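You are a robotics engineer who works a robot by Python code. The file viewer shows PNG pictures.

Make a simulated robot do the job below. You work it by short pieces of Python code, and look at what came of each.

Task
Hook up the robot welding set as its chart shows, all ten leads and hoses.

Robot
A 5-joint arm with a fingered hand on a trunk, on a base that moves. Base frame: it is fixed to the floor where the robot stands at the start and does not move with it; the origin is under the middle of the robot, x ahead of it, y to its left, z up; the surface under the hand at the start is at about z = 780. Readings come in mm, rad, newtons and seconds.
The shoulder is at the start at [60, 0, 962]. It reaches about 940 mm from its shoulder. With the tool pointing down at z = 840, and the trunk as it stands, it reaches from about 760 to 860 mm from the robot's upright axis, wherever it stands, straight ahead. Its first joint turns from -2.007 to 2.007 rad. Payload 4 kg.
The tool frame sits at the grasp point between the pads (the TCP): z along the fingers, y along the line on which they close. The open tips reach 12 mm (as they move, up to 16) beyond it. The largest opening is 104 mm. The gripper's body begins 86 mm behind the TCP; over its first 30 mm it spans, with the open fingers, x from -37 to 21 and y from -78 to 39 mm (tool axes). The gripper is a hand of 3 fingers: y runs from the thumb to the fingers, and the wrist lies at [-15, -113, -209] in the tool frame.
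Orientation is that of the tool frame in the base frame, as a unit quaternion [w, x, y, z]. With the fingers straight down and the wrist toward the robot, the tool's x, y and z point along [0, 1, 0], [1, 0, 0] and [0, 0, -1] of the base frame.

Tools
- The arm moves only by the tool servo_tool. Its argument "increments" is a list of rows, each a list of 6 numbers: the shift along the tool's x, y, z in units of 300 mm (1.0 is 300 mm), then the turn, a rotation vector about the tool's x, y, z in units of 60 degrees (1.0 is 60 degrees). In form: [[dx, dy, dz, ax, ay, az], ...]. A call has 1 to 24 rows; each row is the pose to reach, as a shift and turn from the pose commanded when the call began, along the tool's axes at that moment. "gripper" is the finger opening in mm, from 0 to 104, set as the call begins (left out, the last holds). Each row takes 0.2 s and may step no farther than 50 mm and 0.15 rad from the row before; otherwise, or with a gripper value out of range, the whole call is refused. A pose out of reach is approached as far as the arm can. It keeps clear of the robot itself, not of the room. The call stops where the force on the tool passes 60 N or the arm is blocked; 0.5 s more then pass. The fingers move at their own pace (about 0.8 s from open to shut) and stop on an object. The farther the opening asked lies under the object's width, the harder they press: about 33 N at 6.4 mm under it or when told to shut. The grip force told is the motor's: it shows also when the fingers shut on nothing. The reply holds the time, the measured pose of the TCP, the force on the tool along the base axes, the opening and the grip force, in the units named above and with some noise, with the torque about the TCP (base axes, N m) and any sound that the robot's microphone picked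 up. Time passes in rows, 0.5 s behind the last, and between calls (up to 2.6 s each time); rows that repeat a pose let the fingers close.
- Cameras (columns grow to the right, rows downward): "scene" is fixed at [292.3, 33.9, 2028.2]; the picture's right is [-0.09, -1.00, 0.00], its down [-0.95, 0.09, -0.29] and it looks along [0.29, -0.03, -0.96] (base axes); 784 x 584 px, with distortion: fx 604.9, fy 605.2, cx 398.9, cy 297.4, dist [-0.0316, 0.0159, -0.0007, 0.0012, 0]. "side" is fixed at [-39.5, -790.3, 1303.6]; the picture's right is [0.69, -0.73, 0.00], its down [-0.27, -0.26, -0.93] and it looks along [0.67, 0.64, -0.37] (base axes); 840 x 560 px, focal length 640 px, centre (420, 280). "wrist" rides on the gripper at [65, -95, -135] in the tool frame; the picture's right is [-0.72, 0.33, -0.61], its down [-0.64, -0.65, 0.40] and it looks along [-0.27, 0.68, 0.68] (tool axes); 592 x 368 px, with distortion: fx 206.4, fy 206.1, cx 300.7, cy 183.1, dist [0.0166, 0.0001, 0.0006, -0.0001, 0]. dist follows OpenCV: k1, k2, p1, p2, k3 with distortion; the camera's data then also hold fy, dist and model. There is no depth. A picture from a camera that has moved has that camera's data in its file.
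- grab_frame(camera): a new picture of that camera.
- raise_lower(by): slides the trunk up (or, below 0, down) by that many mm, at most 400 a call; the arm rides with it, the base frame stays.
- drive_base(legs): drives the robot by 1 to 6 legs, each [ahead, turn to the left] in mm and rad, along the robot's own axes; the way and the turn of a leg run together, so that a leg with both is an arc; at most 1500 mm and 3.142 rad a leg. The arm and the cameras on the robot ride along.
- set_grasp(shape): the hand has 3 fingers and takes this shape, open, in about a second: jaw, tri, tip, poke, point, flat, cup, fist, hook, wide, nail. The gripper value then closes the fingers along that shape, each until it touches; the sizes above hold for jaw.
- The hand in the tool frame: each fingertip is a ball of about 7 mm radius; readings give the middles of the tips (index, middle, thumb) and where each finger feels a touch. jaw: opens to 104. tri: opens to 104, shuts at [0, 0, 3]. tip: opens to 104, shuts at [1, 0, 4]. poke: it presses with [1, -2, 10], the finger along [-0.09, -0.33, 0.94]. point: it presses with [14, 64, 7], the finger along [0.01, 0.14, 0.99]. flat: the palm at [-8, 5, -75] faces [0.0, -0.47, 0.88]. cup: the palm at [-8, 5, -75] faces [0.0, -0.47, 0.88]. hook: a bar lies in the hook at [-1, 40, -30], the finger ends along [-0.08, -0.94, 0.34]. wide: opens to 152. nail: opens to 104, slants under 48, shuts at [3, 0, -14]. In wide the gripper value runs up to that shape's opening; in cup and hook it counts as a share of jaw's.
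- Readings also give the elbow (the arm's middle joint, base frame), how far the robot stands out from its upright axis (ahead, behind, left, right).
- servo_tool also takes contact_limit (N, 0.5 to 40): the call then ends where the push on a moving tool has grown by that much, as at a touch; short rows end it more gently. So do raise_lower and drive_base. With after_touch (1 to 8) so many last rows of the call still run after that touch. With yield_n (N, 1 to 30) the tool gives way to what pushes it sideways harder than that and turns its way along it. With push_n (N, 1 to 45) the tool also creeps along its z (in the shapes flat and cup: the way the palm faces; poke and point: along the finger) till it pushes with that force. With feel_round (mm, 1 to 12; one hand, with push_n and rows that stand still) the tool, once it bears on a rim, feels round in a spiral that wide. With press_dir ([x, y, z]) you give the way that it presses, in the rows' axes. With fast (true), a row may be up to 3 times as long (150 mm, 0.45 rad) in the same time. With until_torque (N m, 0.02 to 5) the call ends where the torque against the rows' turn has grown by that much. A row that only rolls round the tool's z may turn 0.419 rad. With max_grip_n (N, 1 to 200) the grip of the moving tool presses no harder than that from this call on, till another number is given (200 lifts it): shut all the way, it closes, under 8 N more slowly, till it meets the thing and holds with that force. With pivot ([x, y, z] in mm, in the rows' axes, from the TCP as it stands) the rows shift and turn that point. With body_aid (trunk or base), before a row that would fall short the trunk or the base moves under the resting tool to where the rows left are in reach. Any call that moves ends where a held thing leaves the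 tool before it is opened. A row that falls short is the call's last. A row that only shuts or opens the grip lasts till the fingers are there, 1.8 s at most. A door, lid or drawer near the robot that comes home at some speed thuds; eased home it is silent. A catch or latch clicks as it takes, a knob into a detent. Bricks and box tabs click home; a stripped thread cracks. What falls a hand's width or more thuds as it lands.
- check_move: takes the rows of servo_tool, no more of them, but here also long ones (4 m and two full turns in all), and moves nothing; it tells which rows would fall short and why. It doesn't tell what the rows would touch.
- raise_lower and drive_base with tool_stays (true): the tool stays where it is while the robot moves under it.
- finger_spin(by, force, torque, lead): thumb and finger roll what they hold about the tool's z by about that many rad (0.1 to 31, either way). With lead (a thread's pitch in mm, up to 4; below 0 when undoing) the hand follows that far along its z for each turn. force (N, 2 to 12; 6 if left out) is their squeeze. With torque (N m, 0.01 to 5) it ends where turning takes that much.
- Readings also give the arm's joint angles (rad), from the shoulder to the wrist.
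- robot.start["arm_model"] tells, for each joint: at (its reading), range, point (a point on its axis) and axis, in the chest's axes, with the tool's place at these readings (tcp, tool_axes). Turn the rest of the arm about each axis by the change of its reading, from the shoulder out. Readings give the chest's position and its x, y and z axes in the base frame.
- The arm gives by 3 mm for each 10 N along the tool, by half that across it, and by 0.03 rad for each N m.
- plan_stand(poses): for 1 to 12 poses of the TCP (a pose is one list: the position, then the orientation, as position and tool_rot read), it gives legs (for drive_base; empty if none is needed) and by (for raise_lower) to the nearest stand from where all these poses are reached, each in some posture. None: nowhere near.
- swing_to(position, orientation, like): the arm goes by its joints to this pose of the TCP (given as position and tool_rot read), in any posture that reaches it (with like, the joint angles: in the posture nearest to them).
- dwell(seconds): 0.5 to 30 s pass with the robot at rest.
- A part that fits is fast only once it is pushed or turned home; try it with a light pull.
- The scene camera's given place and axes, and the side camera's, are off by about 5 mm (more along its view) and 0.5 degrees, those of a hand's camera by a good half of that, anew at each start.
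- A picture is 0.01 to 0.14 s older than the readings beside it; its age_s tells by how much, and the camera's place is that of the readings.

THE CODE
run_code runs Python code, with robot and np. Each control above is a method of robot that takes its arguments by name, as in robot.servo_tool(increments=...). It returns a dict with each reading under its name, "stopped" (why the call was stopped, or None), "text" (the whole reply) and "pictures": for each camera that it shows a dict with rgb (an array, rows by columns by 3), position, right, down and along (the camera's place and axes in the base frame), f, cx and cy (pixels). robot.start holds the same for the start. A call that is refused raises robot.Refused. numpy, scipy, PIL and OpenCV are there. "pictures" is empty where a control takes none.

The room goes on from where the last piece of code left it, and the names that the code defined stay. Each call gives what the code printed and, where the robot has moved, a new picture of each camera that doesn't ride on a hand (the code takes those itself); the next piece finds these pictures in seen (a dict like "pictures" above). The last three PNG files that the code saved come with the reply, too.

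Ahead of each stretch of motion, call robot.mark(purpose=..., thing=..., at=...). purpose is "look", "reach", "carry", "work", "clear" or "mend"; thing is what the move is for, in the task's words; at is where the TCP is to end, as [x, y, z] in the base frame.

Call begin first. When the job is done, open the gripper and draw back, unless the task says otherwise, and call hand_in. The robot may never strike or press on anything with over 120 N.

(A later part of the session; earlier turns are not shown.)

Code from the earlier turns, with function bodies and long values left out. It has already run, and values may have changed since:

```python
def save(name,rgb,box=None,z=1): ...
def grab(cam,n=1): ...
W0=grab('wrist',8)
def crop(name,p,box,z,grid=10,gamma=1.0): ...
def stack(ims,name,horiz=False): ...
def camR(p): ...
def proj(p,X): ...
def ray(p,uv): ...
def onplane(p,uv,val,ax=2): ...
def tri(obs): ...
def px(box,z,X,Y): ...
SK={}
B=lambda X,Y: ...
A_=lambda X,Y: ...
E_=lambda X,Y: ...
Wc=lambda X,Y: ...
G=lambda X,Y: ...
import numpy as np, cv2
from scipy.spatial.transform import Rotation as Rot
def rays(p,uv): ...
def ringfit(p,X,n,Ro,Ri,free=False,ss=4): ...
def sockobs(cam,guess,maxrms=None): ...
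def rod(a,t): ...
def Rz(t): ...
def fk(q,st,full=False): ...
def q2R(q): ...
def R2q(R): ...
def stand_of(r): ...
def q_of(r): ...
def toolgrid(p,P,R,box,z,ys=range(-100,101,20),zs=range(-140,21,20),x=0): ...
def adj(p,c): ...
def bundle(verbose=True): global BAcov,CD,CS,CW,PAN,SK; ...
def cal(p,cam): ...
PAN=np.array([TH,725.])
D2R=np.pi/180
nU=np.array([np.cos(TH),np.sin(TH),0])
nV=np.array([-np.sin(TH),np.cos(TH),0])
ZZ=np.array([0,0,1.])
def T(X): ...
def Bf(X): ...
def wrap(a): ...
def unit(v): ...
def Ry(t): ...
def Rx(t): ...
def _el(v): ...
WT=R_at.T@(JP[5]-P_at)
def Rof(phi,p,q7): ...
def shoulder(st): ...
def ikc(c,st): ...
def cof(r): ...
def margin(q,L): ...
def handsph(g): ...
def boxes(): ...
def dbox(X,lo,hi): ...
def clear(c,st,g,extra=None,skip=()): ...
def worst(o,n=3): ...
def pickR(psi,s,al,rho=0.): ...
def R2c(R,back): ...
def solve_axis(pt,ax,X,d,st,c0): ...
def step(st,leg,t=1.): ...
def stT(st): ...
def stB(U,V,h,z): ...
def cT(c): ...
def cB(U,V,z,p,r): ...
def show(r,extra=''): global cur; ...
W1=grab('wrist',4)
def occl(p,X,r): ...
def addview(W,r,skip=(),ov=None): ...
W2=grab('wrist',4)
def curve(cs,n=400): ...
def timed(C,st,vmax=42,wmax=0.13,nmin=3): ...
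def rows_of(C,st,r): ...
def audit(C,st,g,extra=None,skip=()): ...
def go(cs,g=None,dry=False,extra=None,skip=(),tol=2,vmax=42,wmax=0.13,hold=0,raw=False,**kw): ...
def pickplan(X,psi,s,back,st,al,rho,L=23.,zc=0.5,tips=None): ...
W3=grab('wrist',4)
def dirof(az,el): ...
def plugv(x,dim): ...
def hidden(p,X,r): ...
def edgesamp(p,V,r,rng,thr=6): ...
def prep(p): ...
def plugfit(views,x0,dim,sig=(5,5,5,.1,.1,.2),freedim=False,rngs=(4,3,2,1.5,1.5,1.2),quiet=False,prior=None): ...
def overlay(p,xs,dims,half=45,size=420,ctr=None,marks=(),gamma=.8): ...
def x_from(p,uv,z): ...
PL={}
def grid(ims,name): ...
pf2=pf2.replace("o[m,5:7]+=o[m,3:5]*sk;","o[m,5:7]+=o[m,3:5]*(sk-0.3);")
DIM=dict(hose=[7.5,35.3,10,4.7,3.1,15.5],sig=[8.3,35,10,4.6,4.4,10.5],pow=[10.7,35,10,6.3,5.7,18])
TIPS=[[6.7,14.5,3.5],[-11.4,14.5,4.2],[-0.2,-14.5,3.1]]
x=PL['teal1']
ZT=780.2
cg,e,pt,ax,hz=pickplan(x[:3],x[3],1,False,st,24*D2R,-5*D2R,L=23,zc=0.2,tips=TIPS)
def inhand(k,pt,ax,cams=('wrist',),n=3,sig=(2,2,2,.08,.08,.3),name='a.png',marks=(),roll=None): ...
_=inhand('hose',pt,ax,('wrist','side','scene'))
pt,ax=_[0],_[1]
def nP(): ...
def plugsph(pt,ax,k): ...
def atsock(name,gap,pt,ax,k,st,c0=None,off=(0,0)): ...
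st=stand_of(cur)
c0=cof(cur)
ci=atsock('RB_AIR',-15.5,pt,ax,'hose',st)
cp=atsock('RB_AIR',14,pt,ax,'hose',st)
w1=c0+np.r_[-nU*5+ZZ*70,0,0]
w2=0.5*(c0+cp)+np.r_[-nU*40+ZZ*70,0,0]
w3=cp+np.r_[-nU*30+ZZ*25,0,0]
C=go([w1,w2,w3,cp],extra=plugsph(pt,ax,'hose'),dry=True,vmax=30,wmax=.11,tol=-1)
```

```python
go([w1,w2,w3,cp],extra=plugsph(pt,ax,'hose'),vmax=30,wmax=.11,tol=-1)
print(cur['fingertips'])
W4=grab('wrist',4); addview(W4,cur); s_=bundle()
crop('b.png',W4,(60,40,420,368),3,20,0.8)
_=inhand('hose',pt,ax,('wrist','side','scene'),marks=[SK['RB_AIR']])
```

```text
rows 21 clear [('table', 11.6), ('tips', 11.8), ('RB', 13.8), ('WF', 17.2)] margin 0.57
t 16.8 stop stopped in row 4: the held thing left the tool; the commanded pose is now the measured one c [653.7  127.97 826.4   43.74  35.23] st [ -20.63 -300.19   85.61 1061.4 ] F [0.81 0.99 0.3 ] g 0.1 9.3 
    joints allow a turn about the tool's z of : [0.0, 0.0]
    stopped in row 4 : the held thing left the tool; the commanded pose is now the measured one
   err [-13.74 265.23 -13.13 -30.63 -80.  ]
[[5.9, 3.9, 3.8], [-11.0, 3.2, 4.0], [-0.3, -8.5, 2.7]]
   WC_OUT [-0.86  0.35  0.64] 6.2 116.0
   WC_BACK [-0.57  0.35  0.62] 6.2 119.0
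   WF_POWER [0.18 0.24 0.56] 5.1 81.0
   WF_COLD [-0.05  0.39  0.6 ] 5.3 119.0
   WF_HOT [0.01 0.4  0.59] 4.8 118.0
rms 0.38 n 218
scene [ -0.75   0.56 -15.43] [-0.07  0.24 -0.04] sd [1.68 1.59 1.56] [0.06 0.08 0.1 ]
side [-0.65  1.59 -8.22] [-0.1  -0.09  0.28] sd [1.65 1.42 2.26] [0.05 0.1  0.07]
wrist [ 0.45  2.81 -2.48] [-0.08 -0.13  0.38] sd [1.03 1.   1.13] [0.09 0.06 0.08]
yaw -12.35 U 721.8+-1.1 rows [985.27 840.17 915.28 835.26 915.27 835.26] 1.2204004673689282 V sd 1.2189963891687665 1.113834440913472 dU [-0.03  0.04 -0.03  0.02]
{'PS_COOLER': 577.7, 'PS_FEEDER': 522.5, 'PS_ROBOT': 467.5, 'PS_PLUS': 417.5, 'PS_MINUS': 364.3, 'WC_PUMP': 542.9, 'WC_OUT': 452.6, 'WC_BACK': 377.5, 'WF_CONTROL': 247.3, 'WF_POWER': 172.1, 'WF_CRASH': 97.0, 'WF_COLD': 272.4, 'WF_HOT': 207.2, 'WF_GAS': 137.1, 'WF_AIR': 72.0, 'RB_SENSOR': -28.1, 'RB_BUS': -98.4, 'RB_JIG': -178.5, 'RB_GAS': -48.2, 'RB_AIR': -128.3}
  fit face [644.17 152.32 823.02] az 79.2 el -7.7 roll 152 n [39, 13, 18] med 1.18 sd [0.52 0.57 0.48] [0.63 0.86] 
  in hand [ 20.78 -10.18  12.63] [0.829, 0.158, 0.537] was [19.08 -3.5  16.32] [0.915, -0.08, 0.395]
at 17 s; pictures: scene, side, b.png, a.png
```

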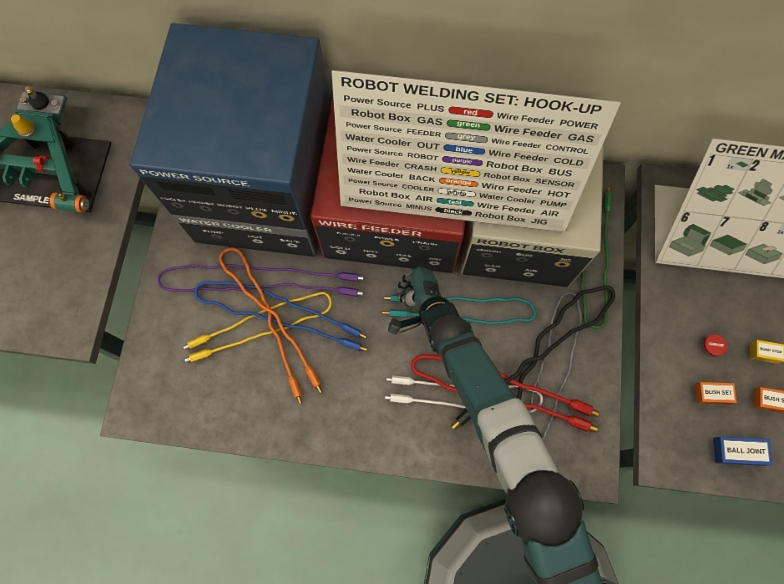

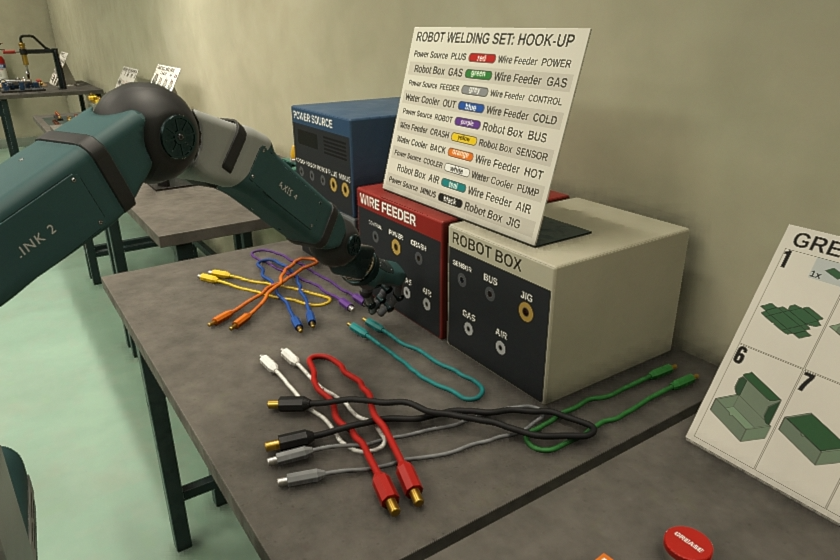

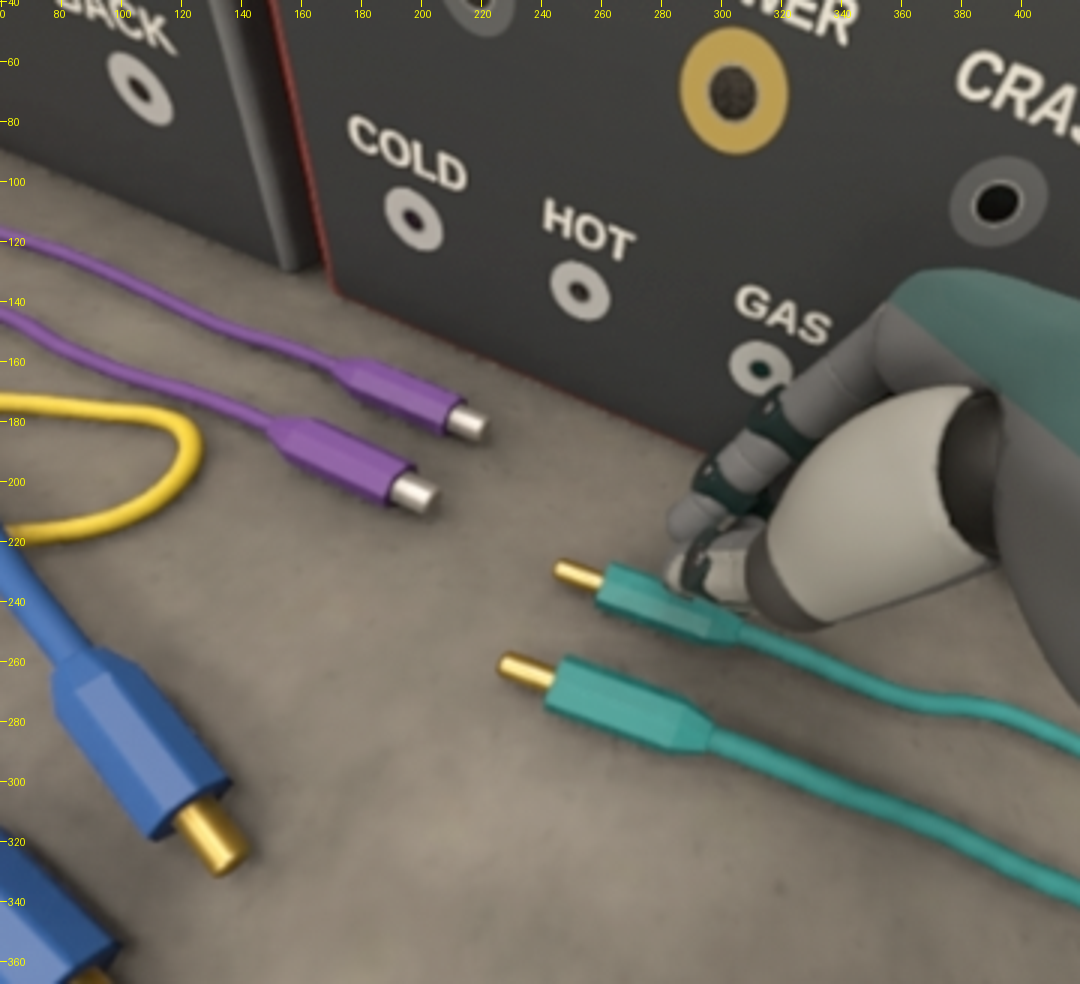

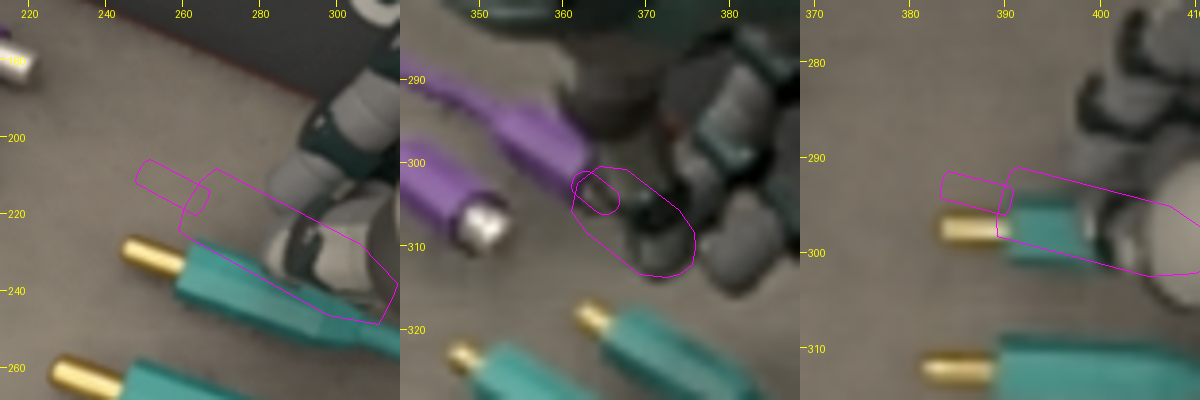

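```python
robot.mark(purpose='mend',thing='teal hose, first plug',at=(cof(cur)[:3]-nU*30+ZZ*10).tolist())
go([cof(cur)+np.r_[-nU*30+ZZ*10,0,0]])
show(robot.set_grasp(shape='tip')); print(cur['fingertips'])
W=grab('wrist',3); D=grab('side',3)
stack([crop(None,W,(200,100,460,340),3,20,0.8),crop(None,D,(310,230,430,330),6,10,0.7)],'a.png',True)
```

```text
rows 3 clear [('WF', 29.7), ('tips', 33.8), ('table', 40.9), ('RB', 73.1)] margin 0.91
t 17.9 stop None c [620.38 125.02 835.7   43.19  35.34] st [ -21.88 -300.56   85.61 1062.5 ] F [ 0.21  0.45 -0.7 ] g 0.1 24.8 
    joints allow a turn about the tool's z of : [0.0, 0.0]
   err [-3.32 -2.95 -0.7  -0.55  0.11]
t 18.8 stop None c [619.98 125.45 835.3   43.19  35.37] st [ -21.9  -300.47   85.61 1062.5 ] F [ 0.44 -0.62 -0.1 ] g 93.3 0.1 
[[1.8, 53.0, 4.5], [-7.8, -4.8, -45.1], [0.1, -53.4, 4.1]]
at 19 s; pictures: scene, side, a.png
```

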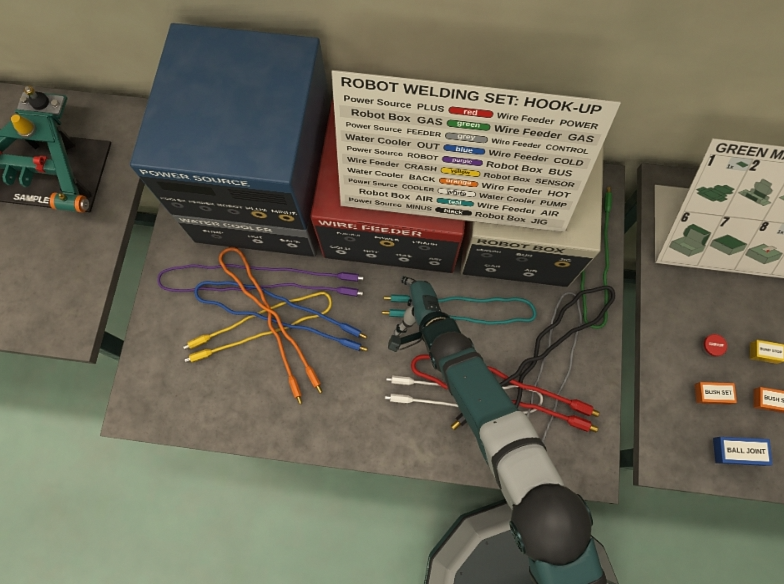

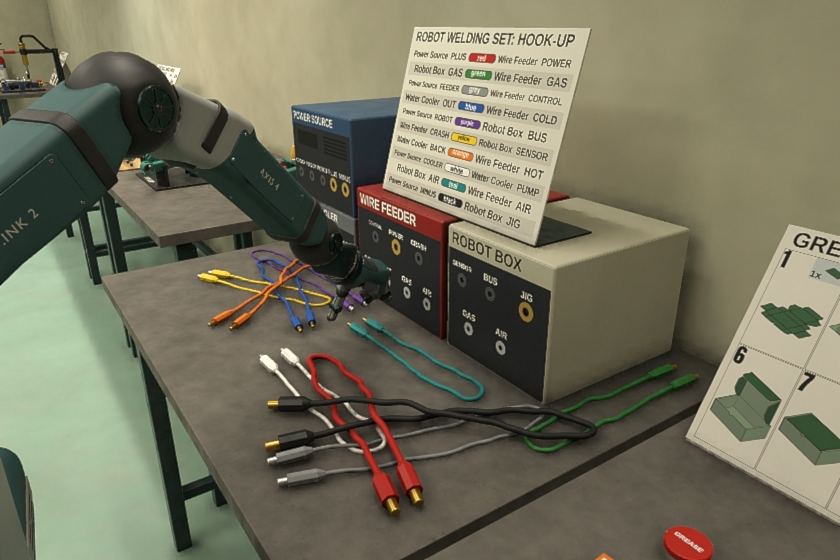

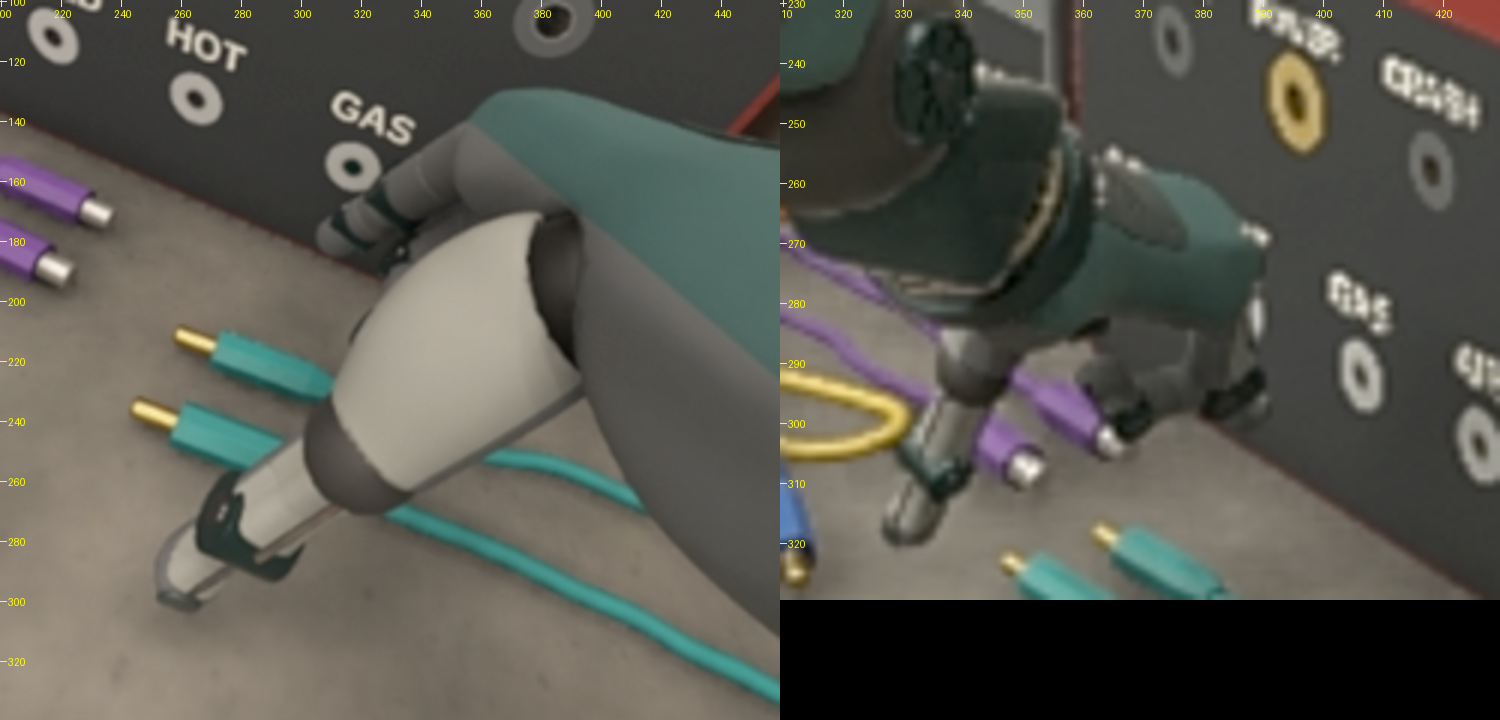

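```python
hs=r'''
def handsph(g):
    h=g/2; S=[]
    def seg(a,b,r,n): 
        for t in np.linspace(0,1,n): S.append(np.r_[np.array(a)*(1-t)+np.array(b)*t,r])
    S+= [[1.8,h+7,4.5,7],[-7.8,-4.8,-45,7],[0,-h-7,4,7]]
    k=g/104
    iP=(8,22+21*k,-34-4*k); mP=(-15,30,-35); tM=(0,-21-20*k,-50)
    seg((3,h+9,-6),iP,8,3); seg(iP,(12,29,-78),9,4); seg((-10,4,-32),mP,8,3); seg(mP,(-20,29,-78),9,4)
    seg((0,-h-8,-8),tM,10,4); seg(tM,(0,-28,-88),14,3)
    for x in(-17,2): seg((x,18,-90),(x,-50,-122),21,5)
    seg((-15,-68,-148),(-15,-113,-209),45,4); S.append([68,-102,-142,19]); seg((55,-102,-150),(20,-100,-175),10,3)
    return np.array(S,float)
def pickplan(X,psi,s,back,st,al,rho,L=22.,zc=0.,tips=None,hc=7.6):
    tips=np.array(tips if tips is not None else TIPS,float)
    d=np.array([np.cos(psi),np.sin(psi),0]); G=X-d*L; e=0.
    for it in range(20):
        R=pickR(psi+e,s,al,rho); phi,p,q7=R2c(R,back); w=tips@R.T
        P=G-w.mean(0); P[2]=max(ZT+hc+zc-w[:,2].min(),X[2]-0.8-w[:,2].mean())
        W=P+R@WT-shoulder(st); e+=0.7*wrap(np.arctan2(W[1],W[0])-phi)
    de=np.array([np.cos(psi+e/2),np.sin(psi+e/2),0])
    return np.r_[P,p,q7],e,R.T@(G+de*L-P),R.T@de,(P+w)[:,2]-ZT
def ontable(k,x0,cams=('wrist','side','scene'),n=3,name='a.png',sig=(5,5,1.,.1,.03,.1),size=330,rngs=(4,3,2,1.5,1.5,1.2)):
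    vs=[(cal(grab(c,n),c),cur) for c in cams]; x0=np.array(x0,float)
    x=plugfit(vs,x0,DIM[k],sig=sig,rngs=rngs)
    if name: grid([[overlay(p,[x],[DIM[k]],size=size) for p,_ in vs]],name)
    return x
'''
exec(hs); TIPS=[[1.8,14.5,4.5],[0.1,-14.5,4.0]]
x=PL['teal1'].copy(); x[:3]-=nU*3; x[4:]=0
x=ontable('hose',x); PL['teal1']=x; st=stand_of(cur)
cg,e,pt,ax,hz=pickplan(x[:3],x[3],1,False,st,24*D2R,-1.5*D2R,L=23); print(cT(cg),np.degrees(e),pt,ax,hz)
robot.mark(purpose='mend',thing='teal hose, first plug',at=cg[:3].tolist())
go([cg+np.r_[-nU*5+ZZ*40,0,0],cg+np.r_[ZZ*22,0,0]],g=25,vmax=12)
print(cur['fingertips'])
x=ontable('hose',x,name='b.png')
```

```text
fit face [647.46 153.   787.31] az 93.8 el -1.1 roll -4 n [115, 48, 57] med 0.66 sd [0.18 0.11 0.25] [0.43 0.58] 
[648.85 127.46 791.79  45.53  35.48] -5.010985373171067 [21.55 -1.03 14.47] [ 0.91 -0.04  0.41] [8.59 7.6 ]
rows 6 clear [('tips', 22.4), ('table', 30.4), ('WF', 34.4), ('RB', 68.6)] margin 0.79
t 20.6 stop None c [650.16 129.67 815.3   45.39  35.47] st [ -21.88 -300.56   85.61 1062.5 ] F [ 0.24 -0.15 -0.4 ] g 24.7 0.0 
    joints allow a turn about the tool's z of : [0.0, 0.0]
   err [ 1.31  2.21  1.51 -0.14 -0.01]
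[[1.5, 12.6, 2.4], [-9.0, -3.9, -48.9], [1.0, -14.7, 0.6]]
  fit face [647.36 152.87 788.29] az 94.4 el -0.9 roll -1 n [79, 40, 41] med 0.68 sd [0.18 0.1  0.32] [0.46 0.63]
at 21 s; pictures: scene, side, a.png, b.png
```

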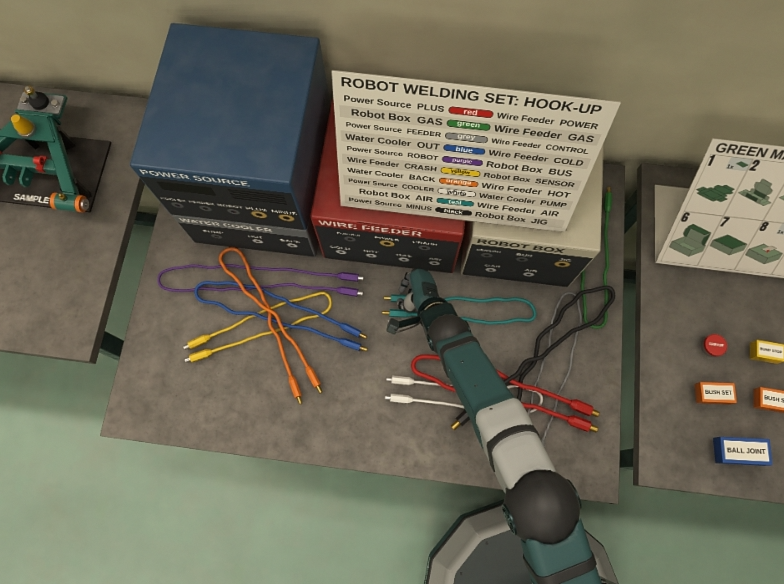

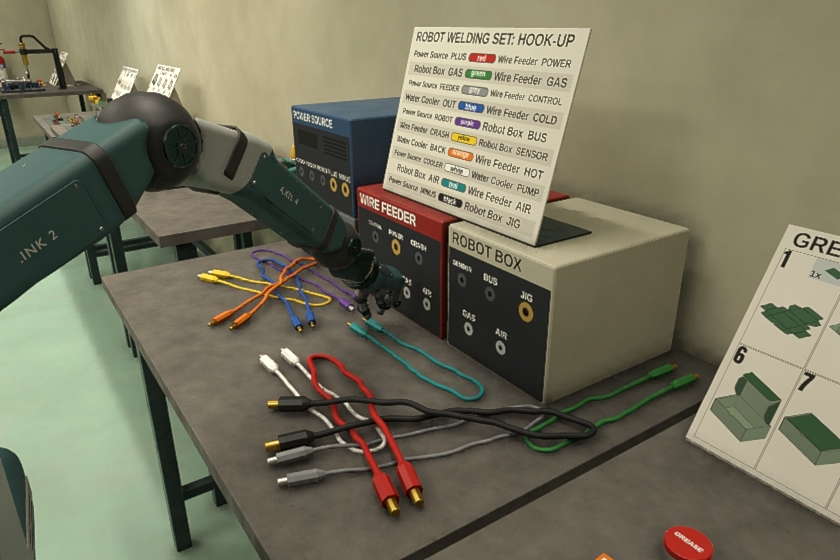

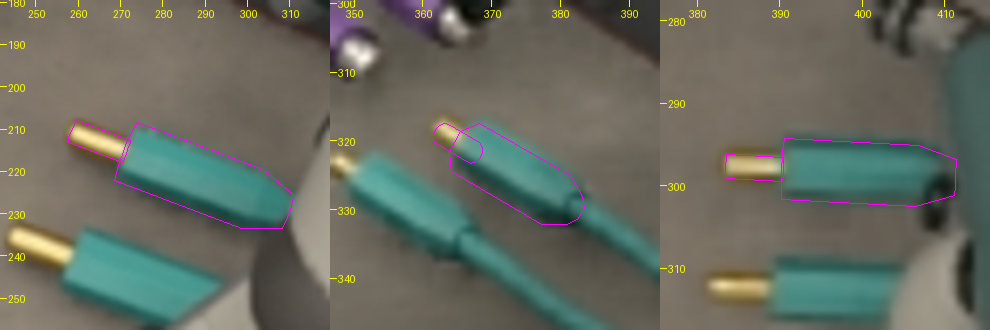

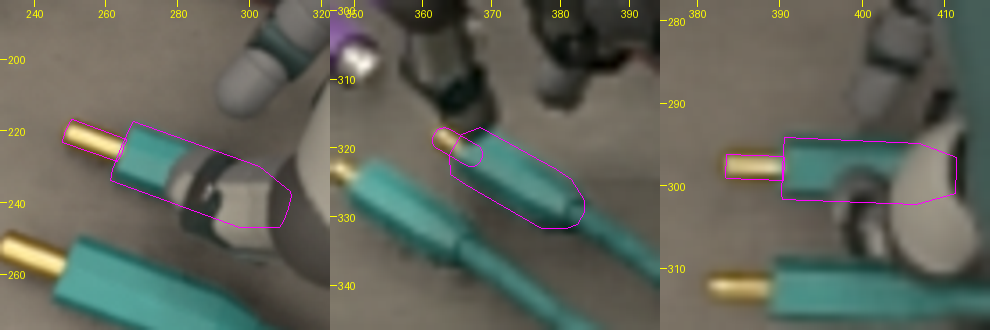

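```python
r=robot.start; Rt=q2R(r['tool_rot']); CAMP=Rt.T@(W0['position']-r['position']); CAMR=camR(W0)@Rt
W=grab('wrist',2)
R=camR(W).T@CAMR; P=W['position']-R@CAMP; print(T(P),T(cur['position']),np.degrees(Rot.from_matrix(R.T@q2R(cur['tool_rot'])).as_rotvec()))
Pf,Rf=fk(q_of(cur),stand_of(cur)); print(T(Pf))
Wk=cal(W,'wrist'); Rt=q2R(cur['tool_rot']); Pt=np.array(cur['position'])
ms=[Pt+Rt@np.array(t) for t in cur['fingertips']]+[Pt+Rt@np.array([1.5,19.4,3.5]),Pt+Rt@np.array([.5,-19.4,3.5])]
grid([[overlay(p,[],[],half=50,size=600,ctr=Pt,marks=ms) for p in(Wk,cal(grab('side',3),'side'))]],'a.png')
print(cur['text'])
```

```text
[651.41 131.47 812.88] [650.16 129.67 815.3 ] [-0.3   0.24  0.01]
[650.77 129.5  815.26]
t: 20.6
position: [662.9, -9.5, 815.3]
tool_rot: [-0.119, 0.764, 0.61, 0.172]
ft_force: [0.2, -0.2, -0.4]
wrist_torque: [-0.01, -0.01, 0.01]
gripper_width: 24.7
finger_force: 0.0
shape: tip
fingertips: [[1.5, 12.6, 2.4], [-9.0, -3.9, -48.9], [1.0, -14.7, 0.6]]
joint angles: [1.031, 1.066, 0.0, 1.194, 0.0, 0.106, 0.618]
elbow: [235.2, -152.8, 1193.8]
joints allow a turn about the tool's z of: [0.0, 0.0]
trunk travel left (down, up): [-575.0, 415.0]
robot x, y, heading: [-83.4, -291.3, 1.283]
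stands out: [492.0, 286.0, 326.0, 681.0]
chest position: [-84.4, -289.3, 1062.5]
chest axes: [[0.2832, 0.9591, 0.0], [-0.9591, 0.2832, 0.0001], [0.0, 0.0, 1.0]]
at 21 s; pictures: a.png
```

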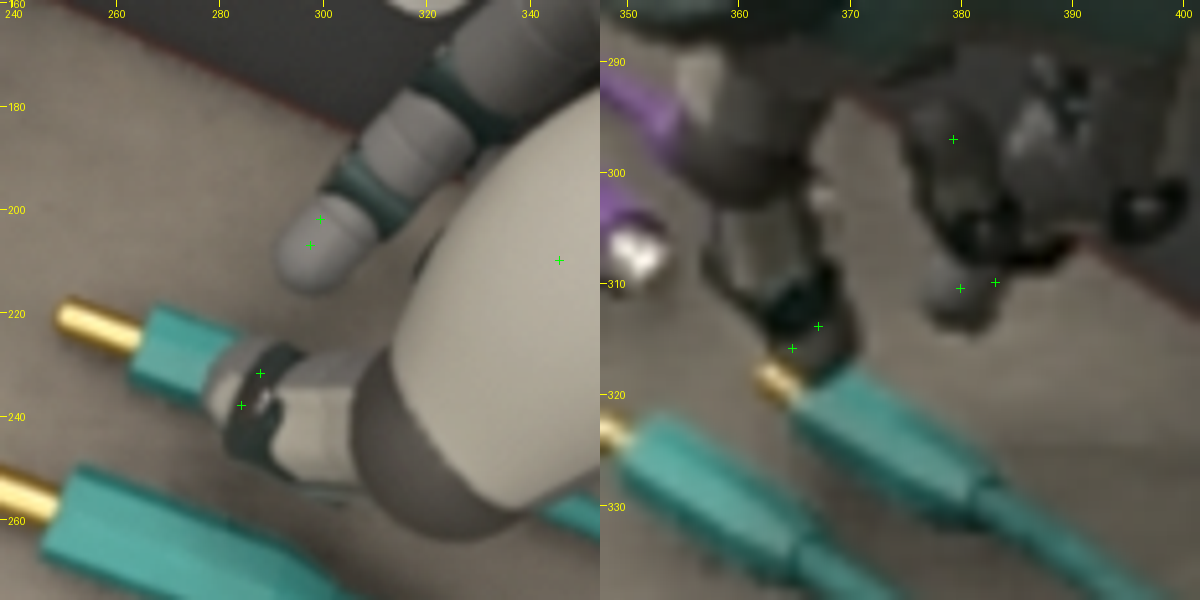

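```python
def campose(W):
    R=camR(W).T@CAMR; u,s,v=np.linalg.svd(R); R=u@v; return W['position']-R@CAMP,R
for Wx in(W1,W2,W3,W4,W): 
    P,R=campose(Wx); print(T(P),np.degrees(R2c(R,False)),Wx['age_s'])
for i in range(3):
    p=robot.grab_frame(camera='wrist'); print(p['taken'],T(campose(p['pictures']['wrist'])[0]),p['pictures']['wrist']['age_s'])
k=robot.check_move(increments=[[0]*6]); print(k['text']); print((np.array(k['fingertips at the last pose, as now bent (base frame)'])-Pt)@Rt)
```

```text
[ 501.32  242.67 1301.22] [ 8.63 53.14  0.7 ] 0.041
[ 279.32  168.63 1301.41] [40.14 53.06  0.77] 0.027
[653.59 133.32 838.99] [14.66 42.4  33.23] 0.038
[654.36 130.27 824.46] [14.21 43.78 35.18] 0.021
[651.41 131.47 812.87] [14.57 45.74 35.4 ] 0.049
 [651.41 131.47 812.87] 0.049
 [651.41 131.47 812.87] 0.049
 [651.41 131.47 812.87] 0.049
every row is in reach
fingertips at the last pose, as now bent (base frame): [[675.0, -11.0, 814.0], [651.0, -36.0, 856.0], [649.0, -6.0, 814.0]]
[[  0.51  12.08   2.02]
 [ -9.35  -4.42 -48.92]
 [ -0.14 -14.36   0.92]]
at 21 s; pictures: scene, side
```

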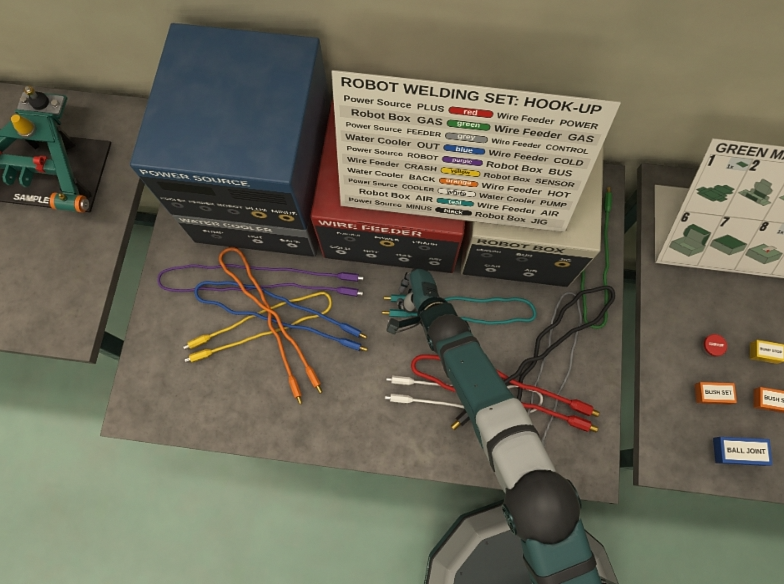

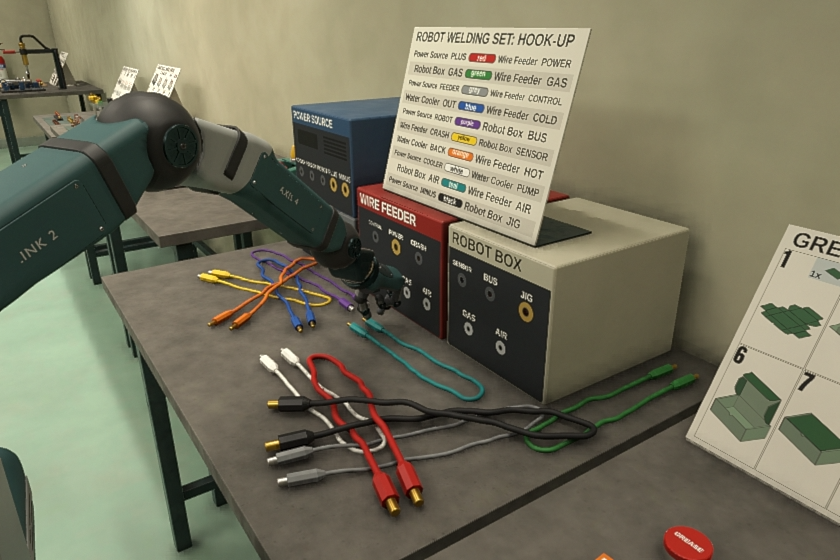

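```python
CAMP=np.array([64.7,-95.2,-135.2])
TIPS=[[1.5,14.5,2.5],[1.0,-14.7,0.8]]
cg,e,pt,ax,hz=pickplan(x[:3],x[3],1,False,st,24*D2R,-2.5*D2R,L=23); print(cT(cg),np.degrees(e),pt,ax,hz)
go([cg+np.r_[ZZ*18,0,0]],g=36)
print(cur['fingertips'])
W=grab('wrist',2); Wk=cal(W,'wrist'); Pt,Rt=campose(W); print(T(Pt))
ms=[Pt+Rt@np.array(t) for t in cur['fingertips']]
grid([[overlay(p,[x],[DIM['hose']],half=50,size=500,ctr=Pt,marks=ms) for p in(Wk,cal(grab('side',3),'side'))]],'a.png')
```

```text
[649.15 128.13 788.84  44.64  34.83] -5.0359953071760115 [22.44 -1.09 10.54] [ 0.91 -0.04  0.4 ] [7.6  7.67]
rows 3 clear [('tips', 14.9), ('table', 22.8), ('WF', 33.5), ('RB', 69.5)] margin 0.78
t 21.6 stop None c [648.86 127.65 805.7   45.13  34.88] st [ -21.88 -300.56   85.61 1062.5 ] F [-0.33 -0.38 -0.5 ] g 35.9 0.1 
    joints allow a turn about the tool's z of : [0.0, 0.0]
   err [-0.29 -0.48 -1.14  0.49  0.05]
[[-0.7, 24.6, 3.0], [-8.8, -4.2, -47.1], [0.0, -26.2, 2.8]]
[649.   128.82 804.95]
at 22 s; pictures: scene, side, a.png
```

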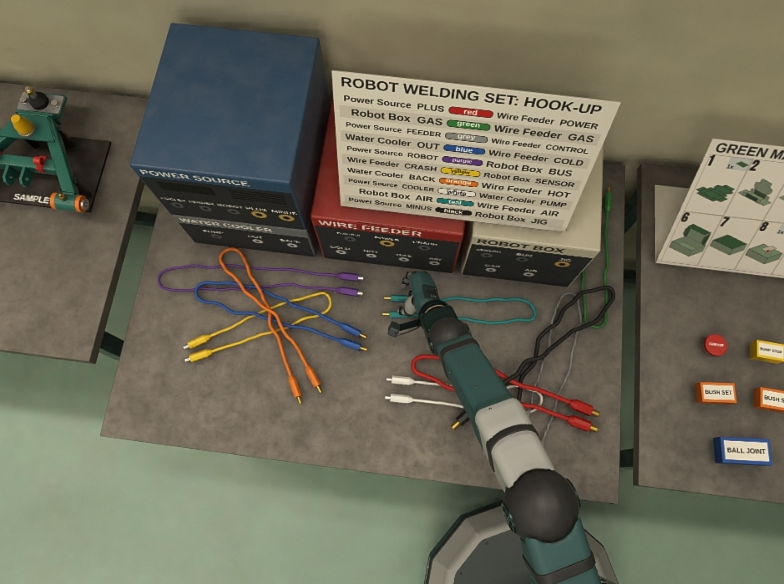

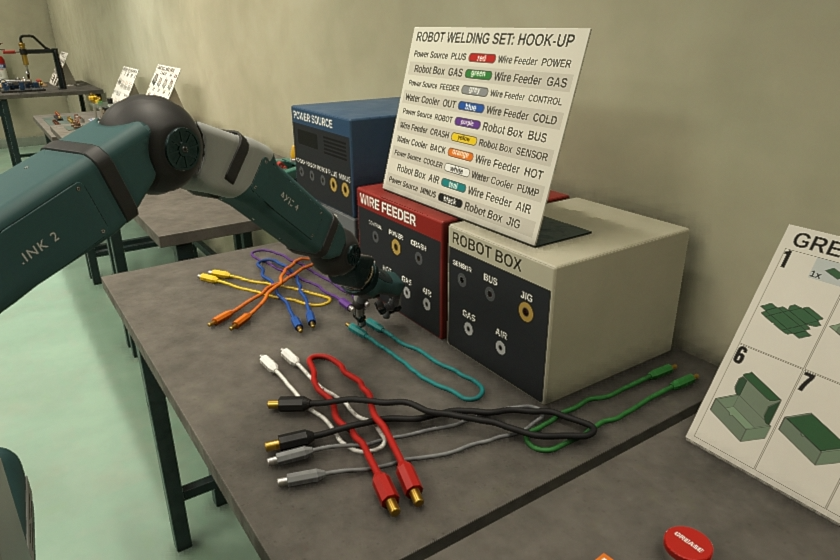

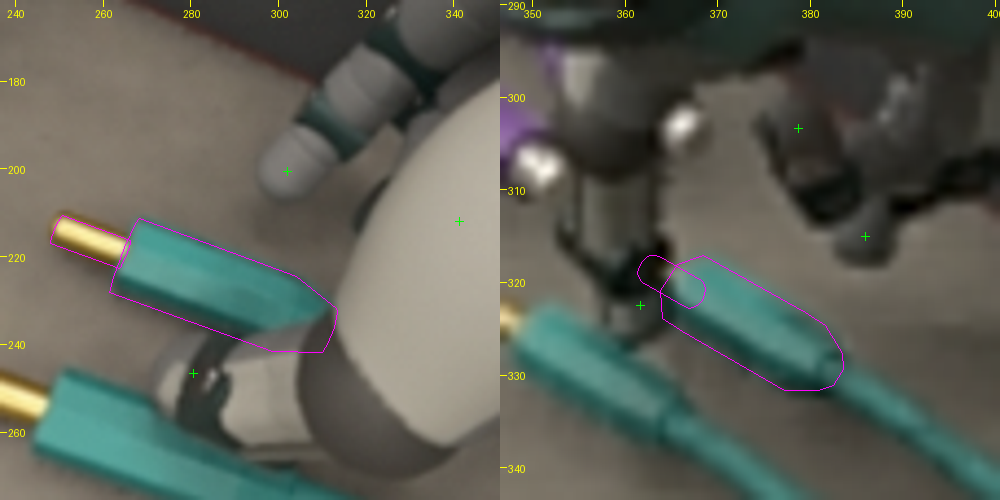

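```python
show(robot.servo_tool(increments=[[0]*6],gripper=24)); print(cur['fingertips'])
```

```text
t 22.7 stop None c [648.96 127.67 805.7   44.98  34.78] st [ -21.9  -300.47   85.61 1062.5 ] F [0.62 0.44 0.1 ] g 20.1 0.0 
    mean force : [-0.17, 0.09, 0.02]
    joints allow a turn about the tool's z of : [0.0, 0.0]
[[0.4, 17.9, 4.3], [-8.7, -4.0, -48.2], [-0.3, -18.2, 3.0]]
at 23 s; pictures: scene, side
```

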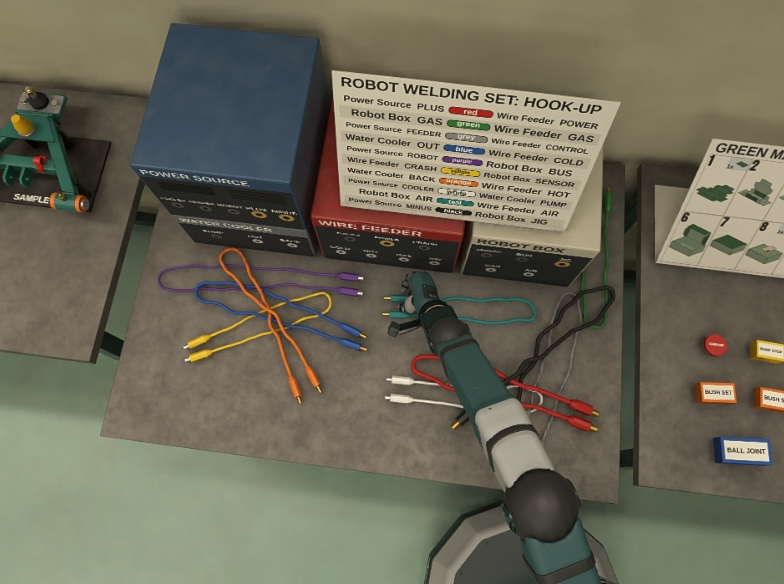

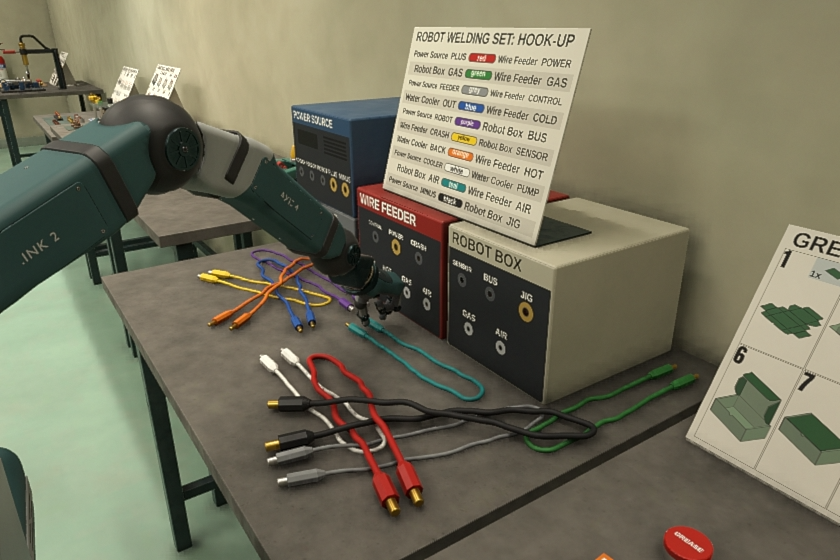

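```python
TIPS=[[0.5,14.5,4.2],[0.,-14.7,2.9]]
cg,e,pt,ax,hz=pickplan(x[:3],x[3],1,False,st,24*D2R,-2.5*D2R,L=23); print(cT(cg),np.degrees(e),pt,ax,hz)
go([cg],contact_limit=3); print(cur['fingertips'])
def tipz():
    return (np.array(cur['position'])+np.array(cur['fingertips'])@q2R(cur['tool_rot']).T)[[0,2],2]-ZT
print(tipz())
if cur['stopped'] is None and tipz().max()<10:
    show(robot.servo_tool(increments=[[0]*6],gripper=0,max_grip_n=20)); print(cur['fingertips'],tipz())
    _=inhand('hose',pt,ax,('wrist','side','scene'))
```

```text
[649.06 128.27 791.09  44.64  34.83] -5.023367718710128 [21.4  -1.09 12.54] [ 0.91 -0.04  0.4 ] [7.89 7.6 ]
rows 3 clear [('tips', -0.5), ('table', 7.4), ('WF', 34.4), ('RB', 69.5)] margin 0.77
t 24.0 stop stopped in row 3: the force on the tool changed by as much as was asked; the commanded pose now lies on the row's line, as far along as the tool got c [649.88 127.15 793.5   44.6   34.74] st [ -21.81 -300.45   85.61 1062.5 ] F [ 0.17  0.14 -0.2 ] g 24.1 0.1 
    joints allow a turn about the tool's z of : [0.0, 0.0]
    stopped in row 3 : the force on the tool changed by as much as was asked; the commanded pose now lies on the row's line, as far along as the tool got
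   err [ 0.83 -1.11  2.41 -0.04 -0.09]
[[-0.3, 18.2, 3.6], [-8.5, -4.5, -46.5], [0.2, -20.2, 3.1]]
[10.7   9.66]
at 24 s; pictures: scene, side
```

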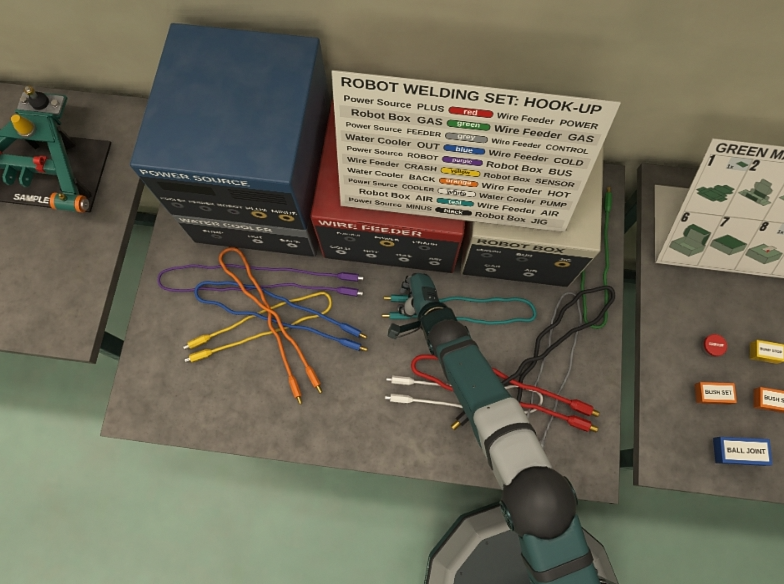

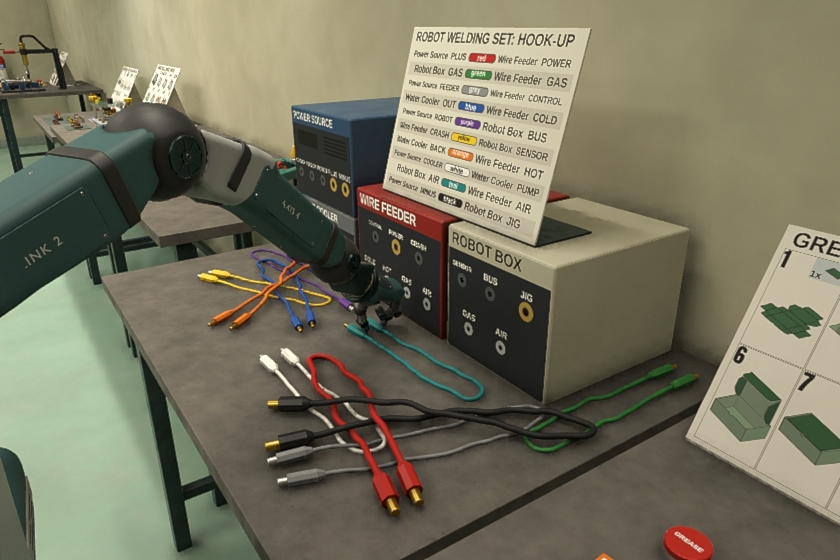

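```python
c=cof(cur); go([c+np.r_[-ZZ*2.4-nU*0.8,0,0]],raw=True); print(cur['fingertips'],tipz())
if tipz().max()<10:
    show(robot.servo_tool(increments=[[0]*6],gripper=0,max_grip_n=20)); print(cur['fingertips'],tipz())
    _=inhand('hose',pt,ax,('wrist','side','scene'))
```

```text
rows 1 clear [('tips', -0.6), ('table', 7.3), ('WF', 34.4), ('RB', 69.0)] margin 0.78
t 24.7 stop None c [648.46 128.07 793.2   44.7   34.81] st [ -22.23 -300.84   85.61 1062.6 ] F [ 0.14 -1.61  4.2 ] g 22.3 0.1 
    touch : [None, None, [-5.4, -20.5, 11.6]]
    joints allow a turn about the tool's z of : [0.0, 0.0]
   err [-0.62  0.92  2.1   0.1   0.07]
[[-0.3, 18.2, 3.6], [-8.5, -4.5, -46.5], [0.2, -18.7, 2.6]] [10.37  9.9 ]
at 25 s; pictures: scene, side
```

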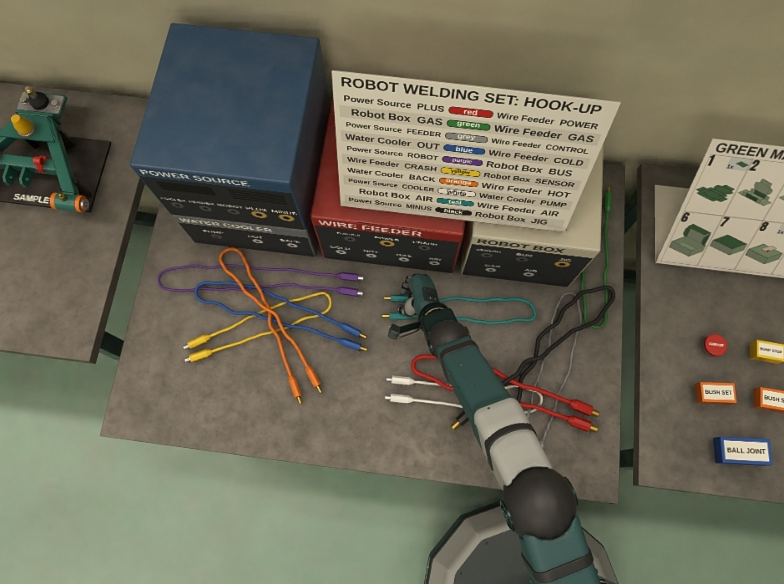

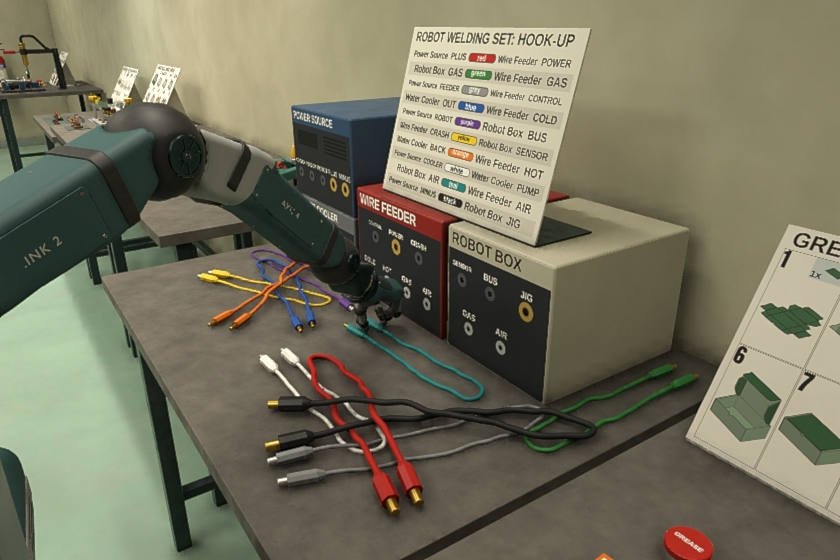

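```python
robot.mark(purpose='carry',thing='teal hose to Robot Box AIR',at=(SK['RB_AIR']-nU*24).tolist())
show(robot.servo_tool(increments=[[0]*6],gripper=0,max_grip_n=15)); print(cur['fingertips'],tipz())
_=inhand('hose',pt+[0,0,2],ax,('wrist','side','scene'))
```

```text
t 26.0 stop None c [646.63 128.5  791.8   44.7   34.88] st [ -22.08 -300.61   85.73 1062.5 ] F [-0.63  0.07  2.4 ] g 8.0 14.9 
    mean force : [-0.88, 0.0, 3.83]
    touch : [[1.4, 7.5, 4.0], None, [0.1, -10.6, 5.3]]
    joints allow a turn about the tool's z of : [0.0, 0.0]
[[0.9, 10.6, 3.9], [-9.3, -3.8, -52.8], [1.1, -13.1, 2.6]] [8.86 9.11]
  fit face [642.27 154.28 788.52] az 97.0 el 0.8 roll 181 n [94, 26, 40] med 0.69 sd [0.22 0.1  0.34] [0.51 0.66] 
  in hand [22.27 -4.78 13.25] [0.914, -0.133, 0.384] was [21.4  -1.09 14.54] [0.913, -0.044, 0.405]
at 26 s; pictures: scene, side, a.png
```

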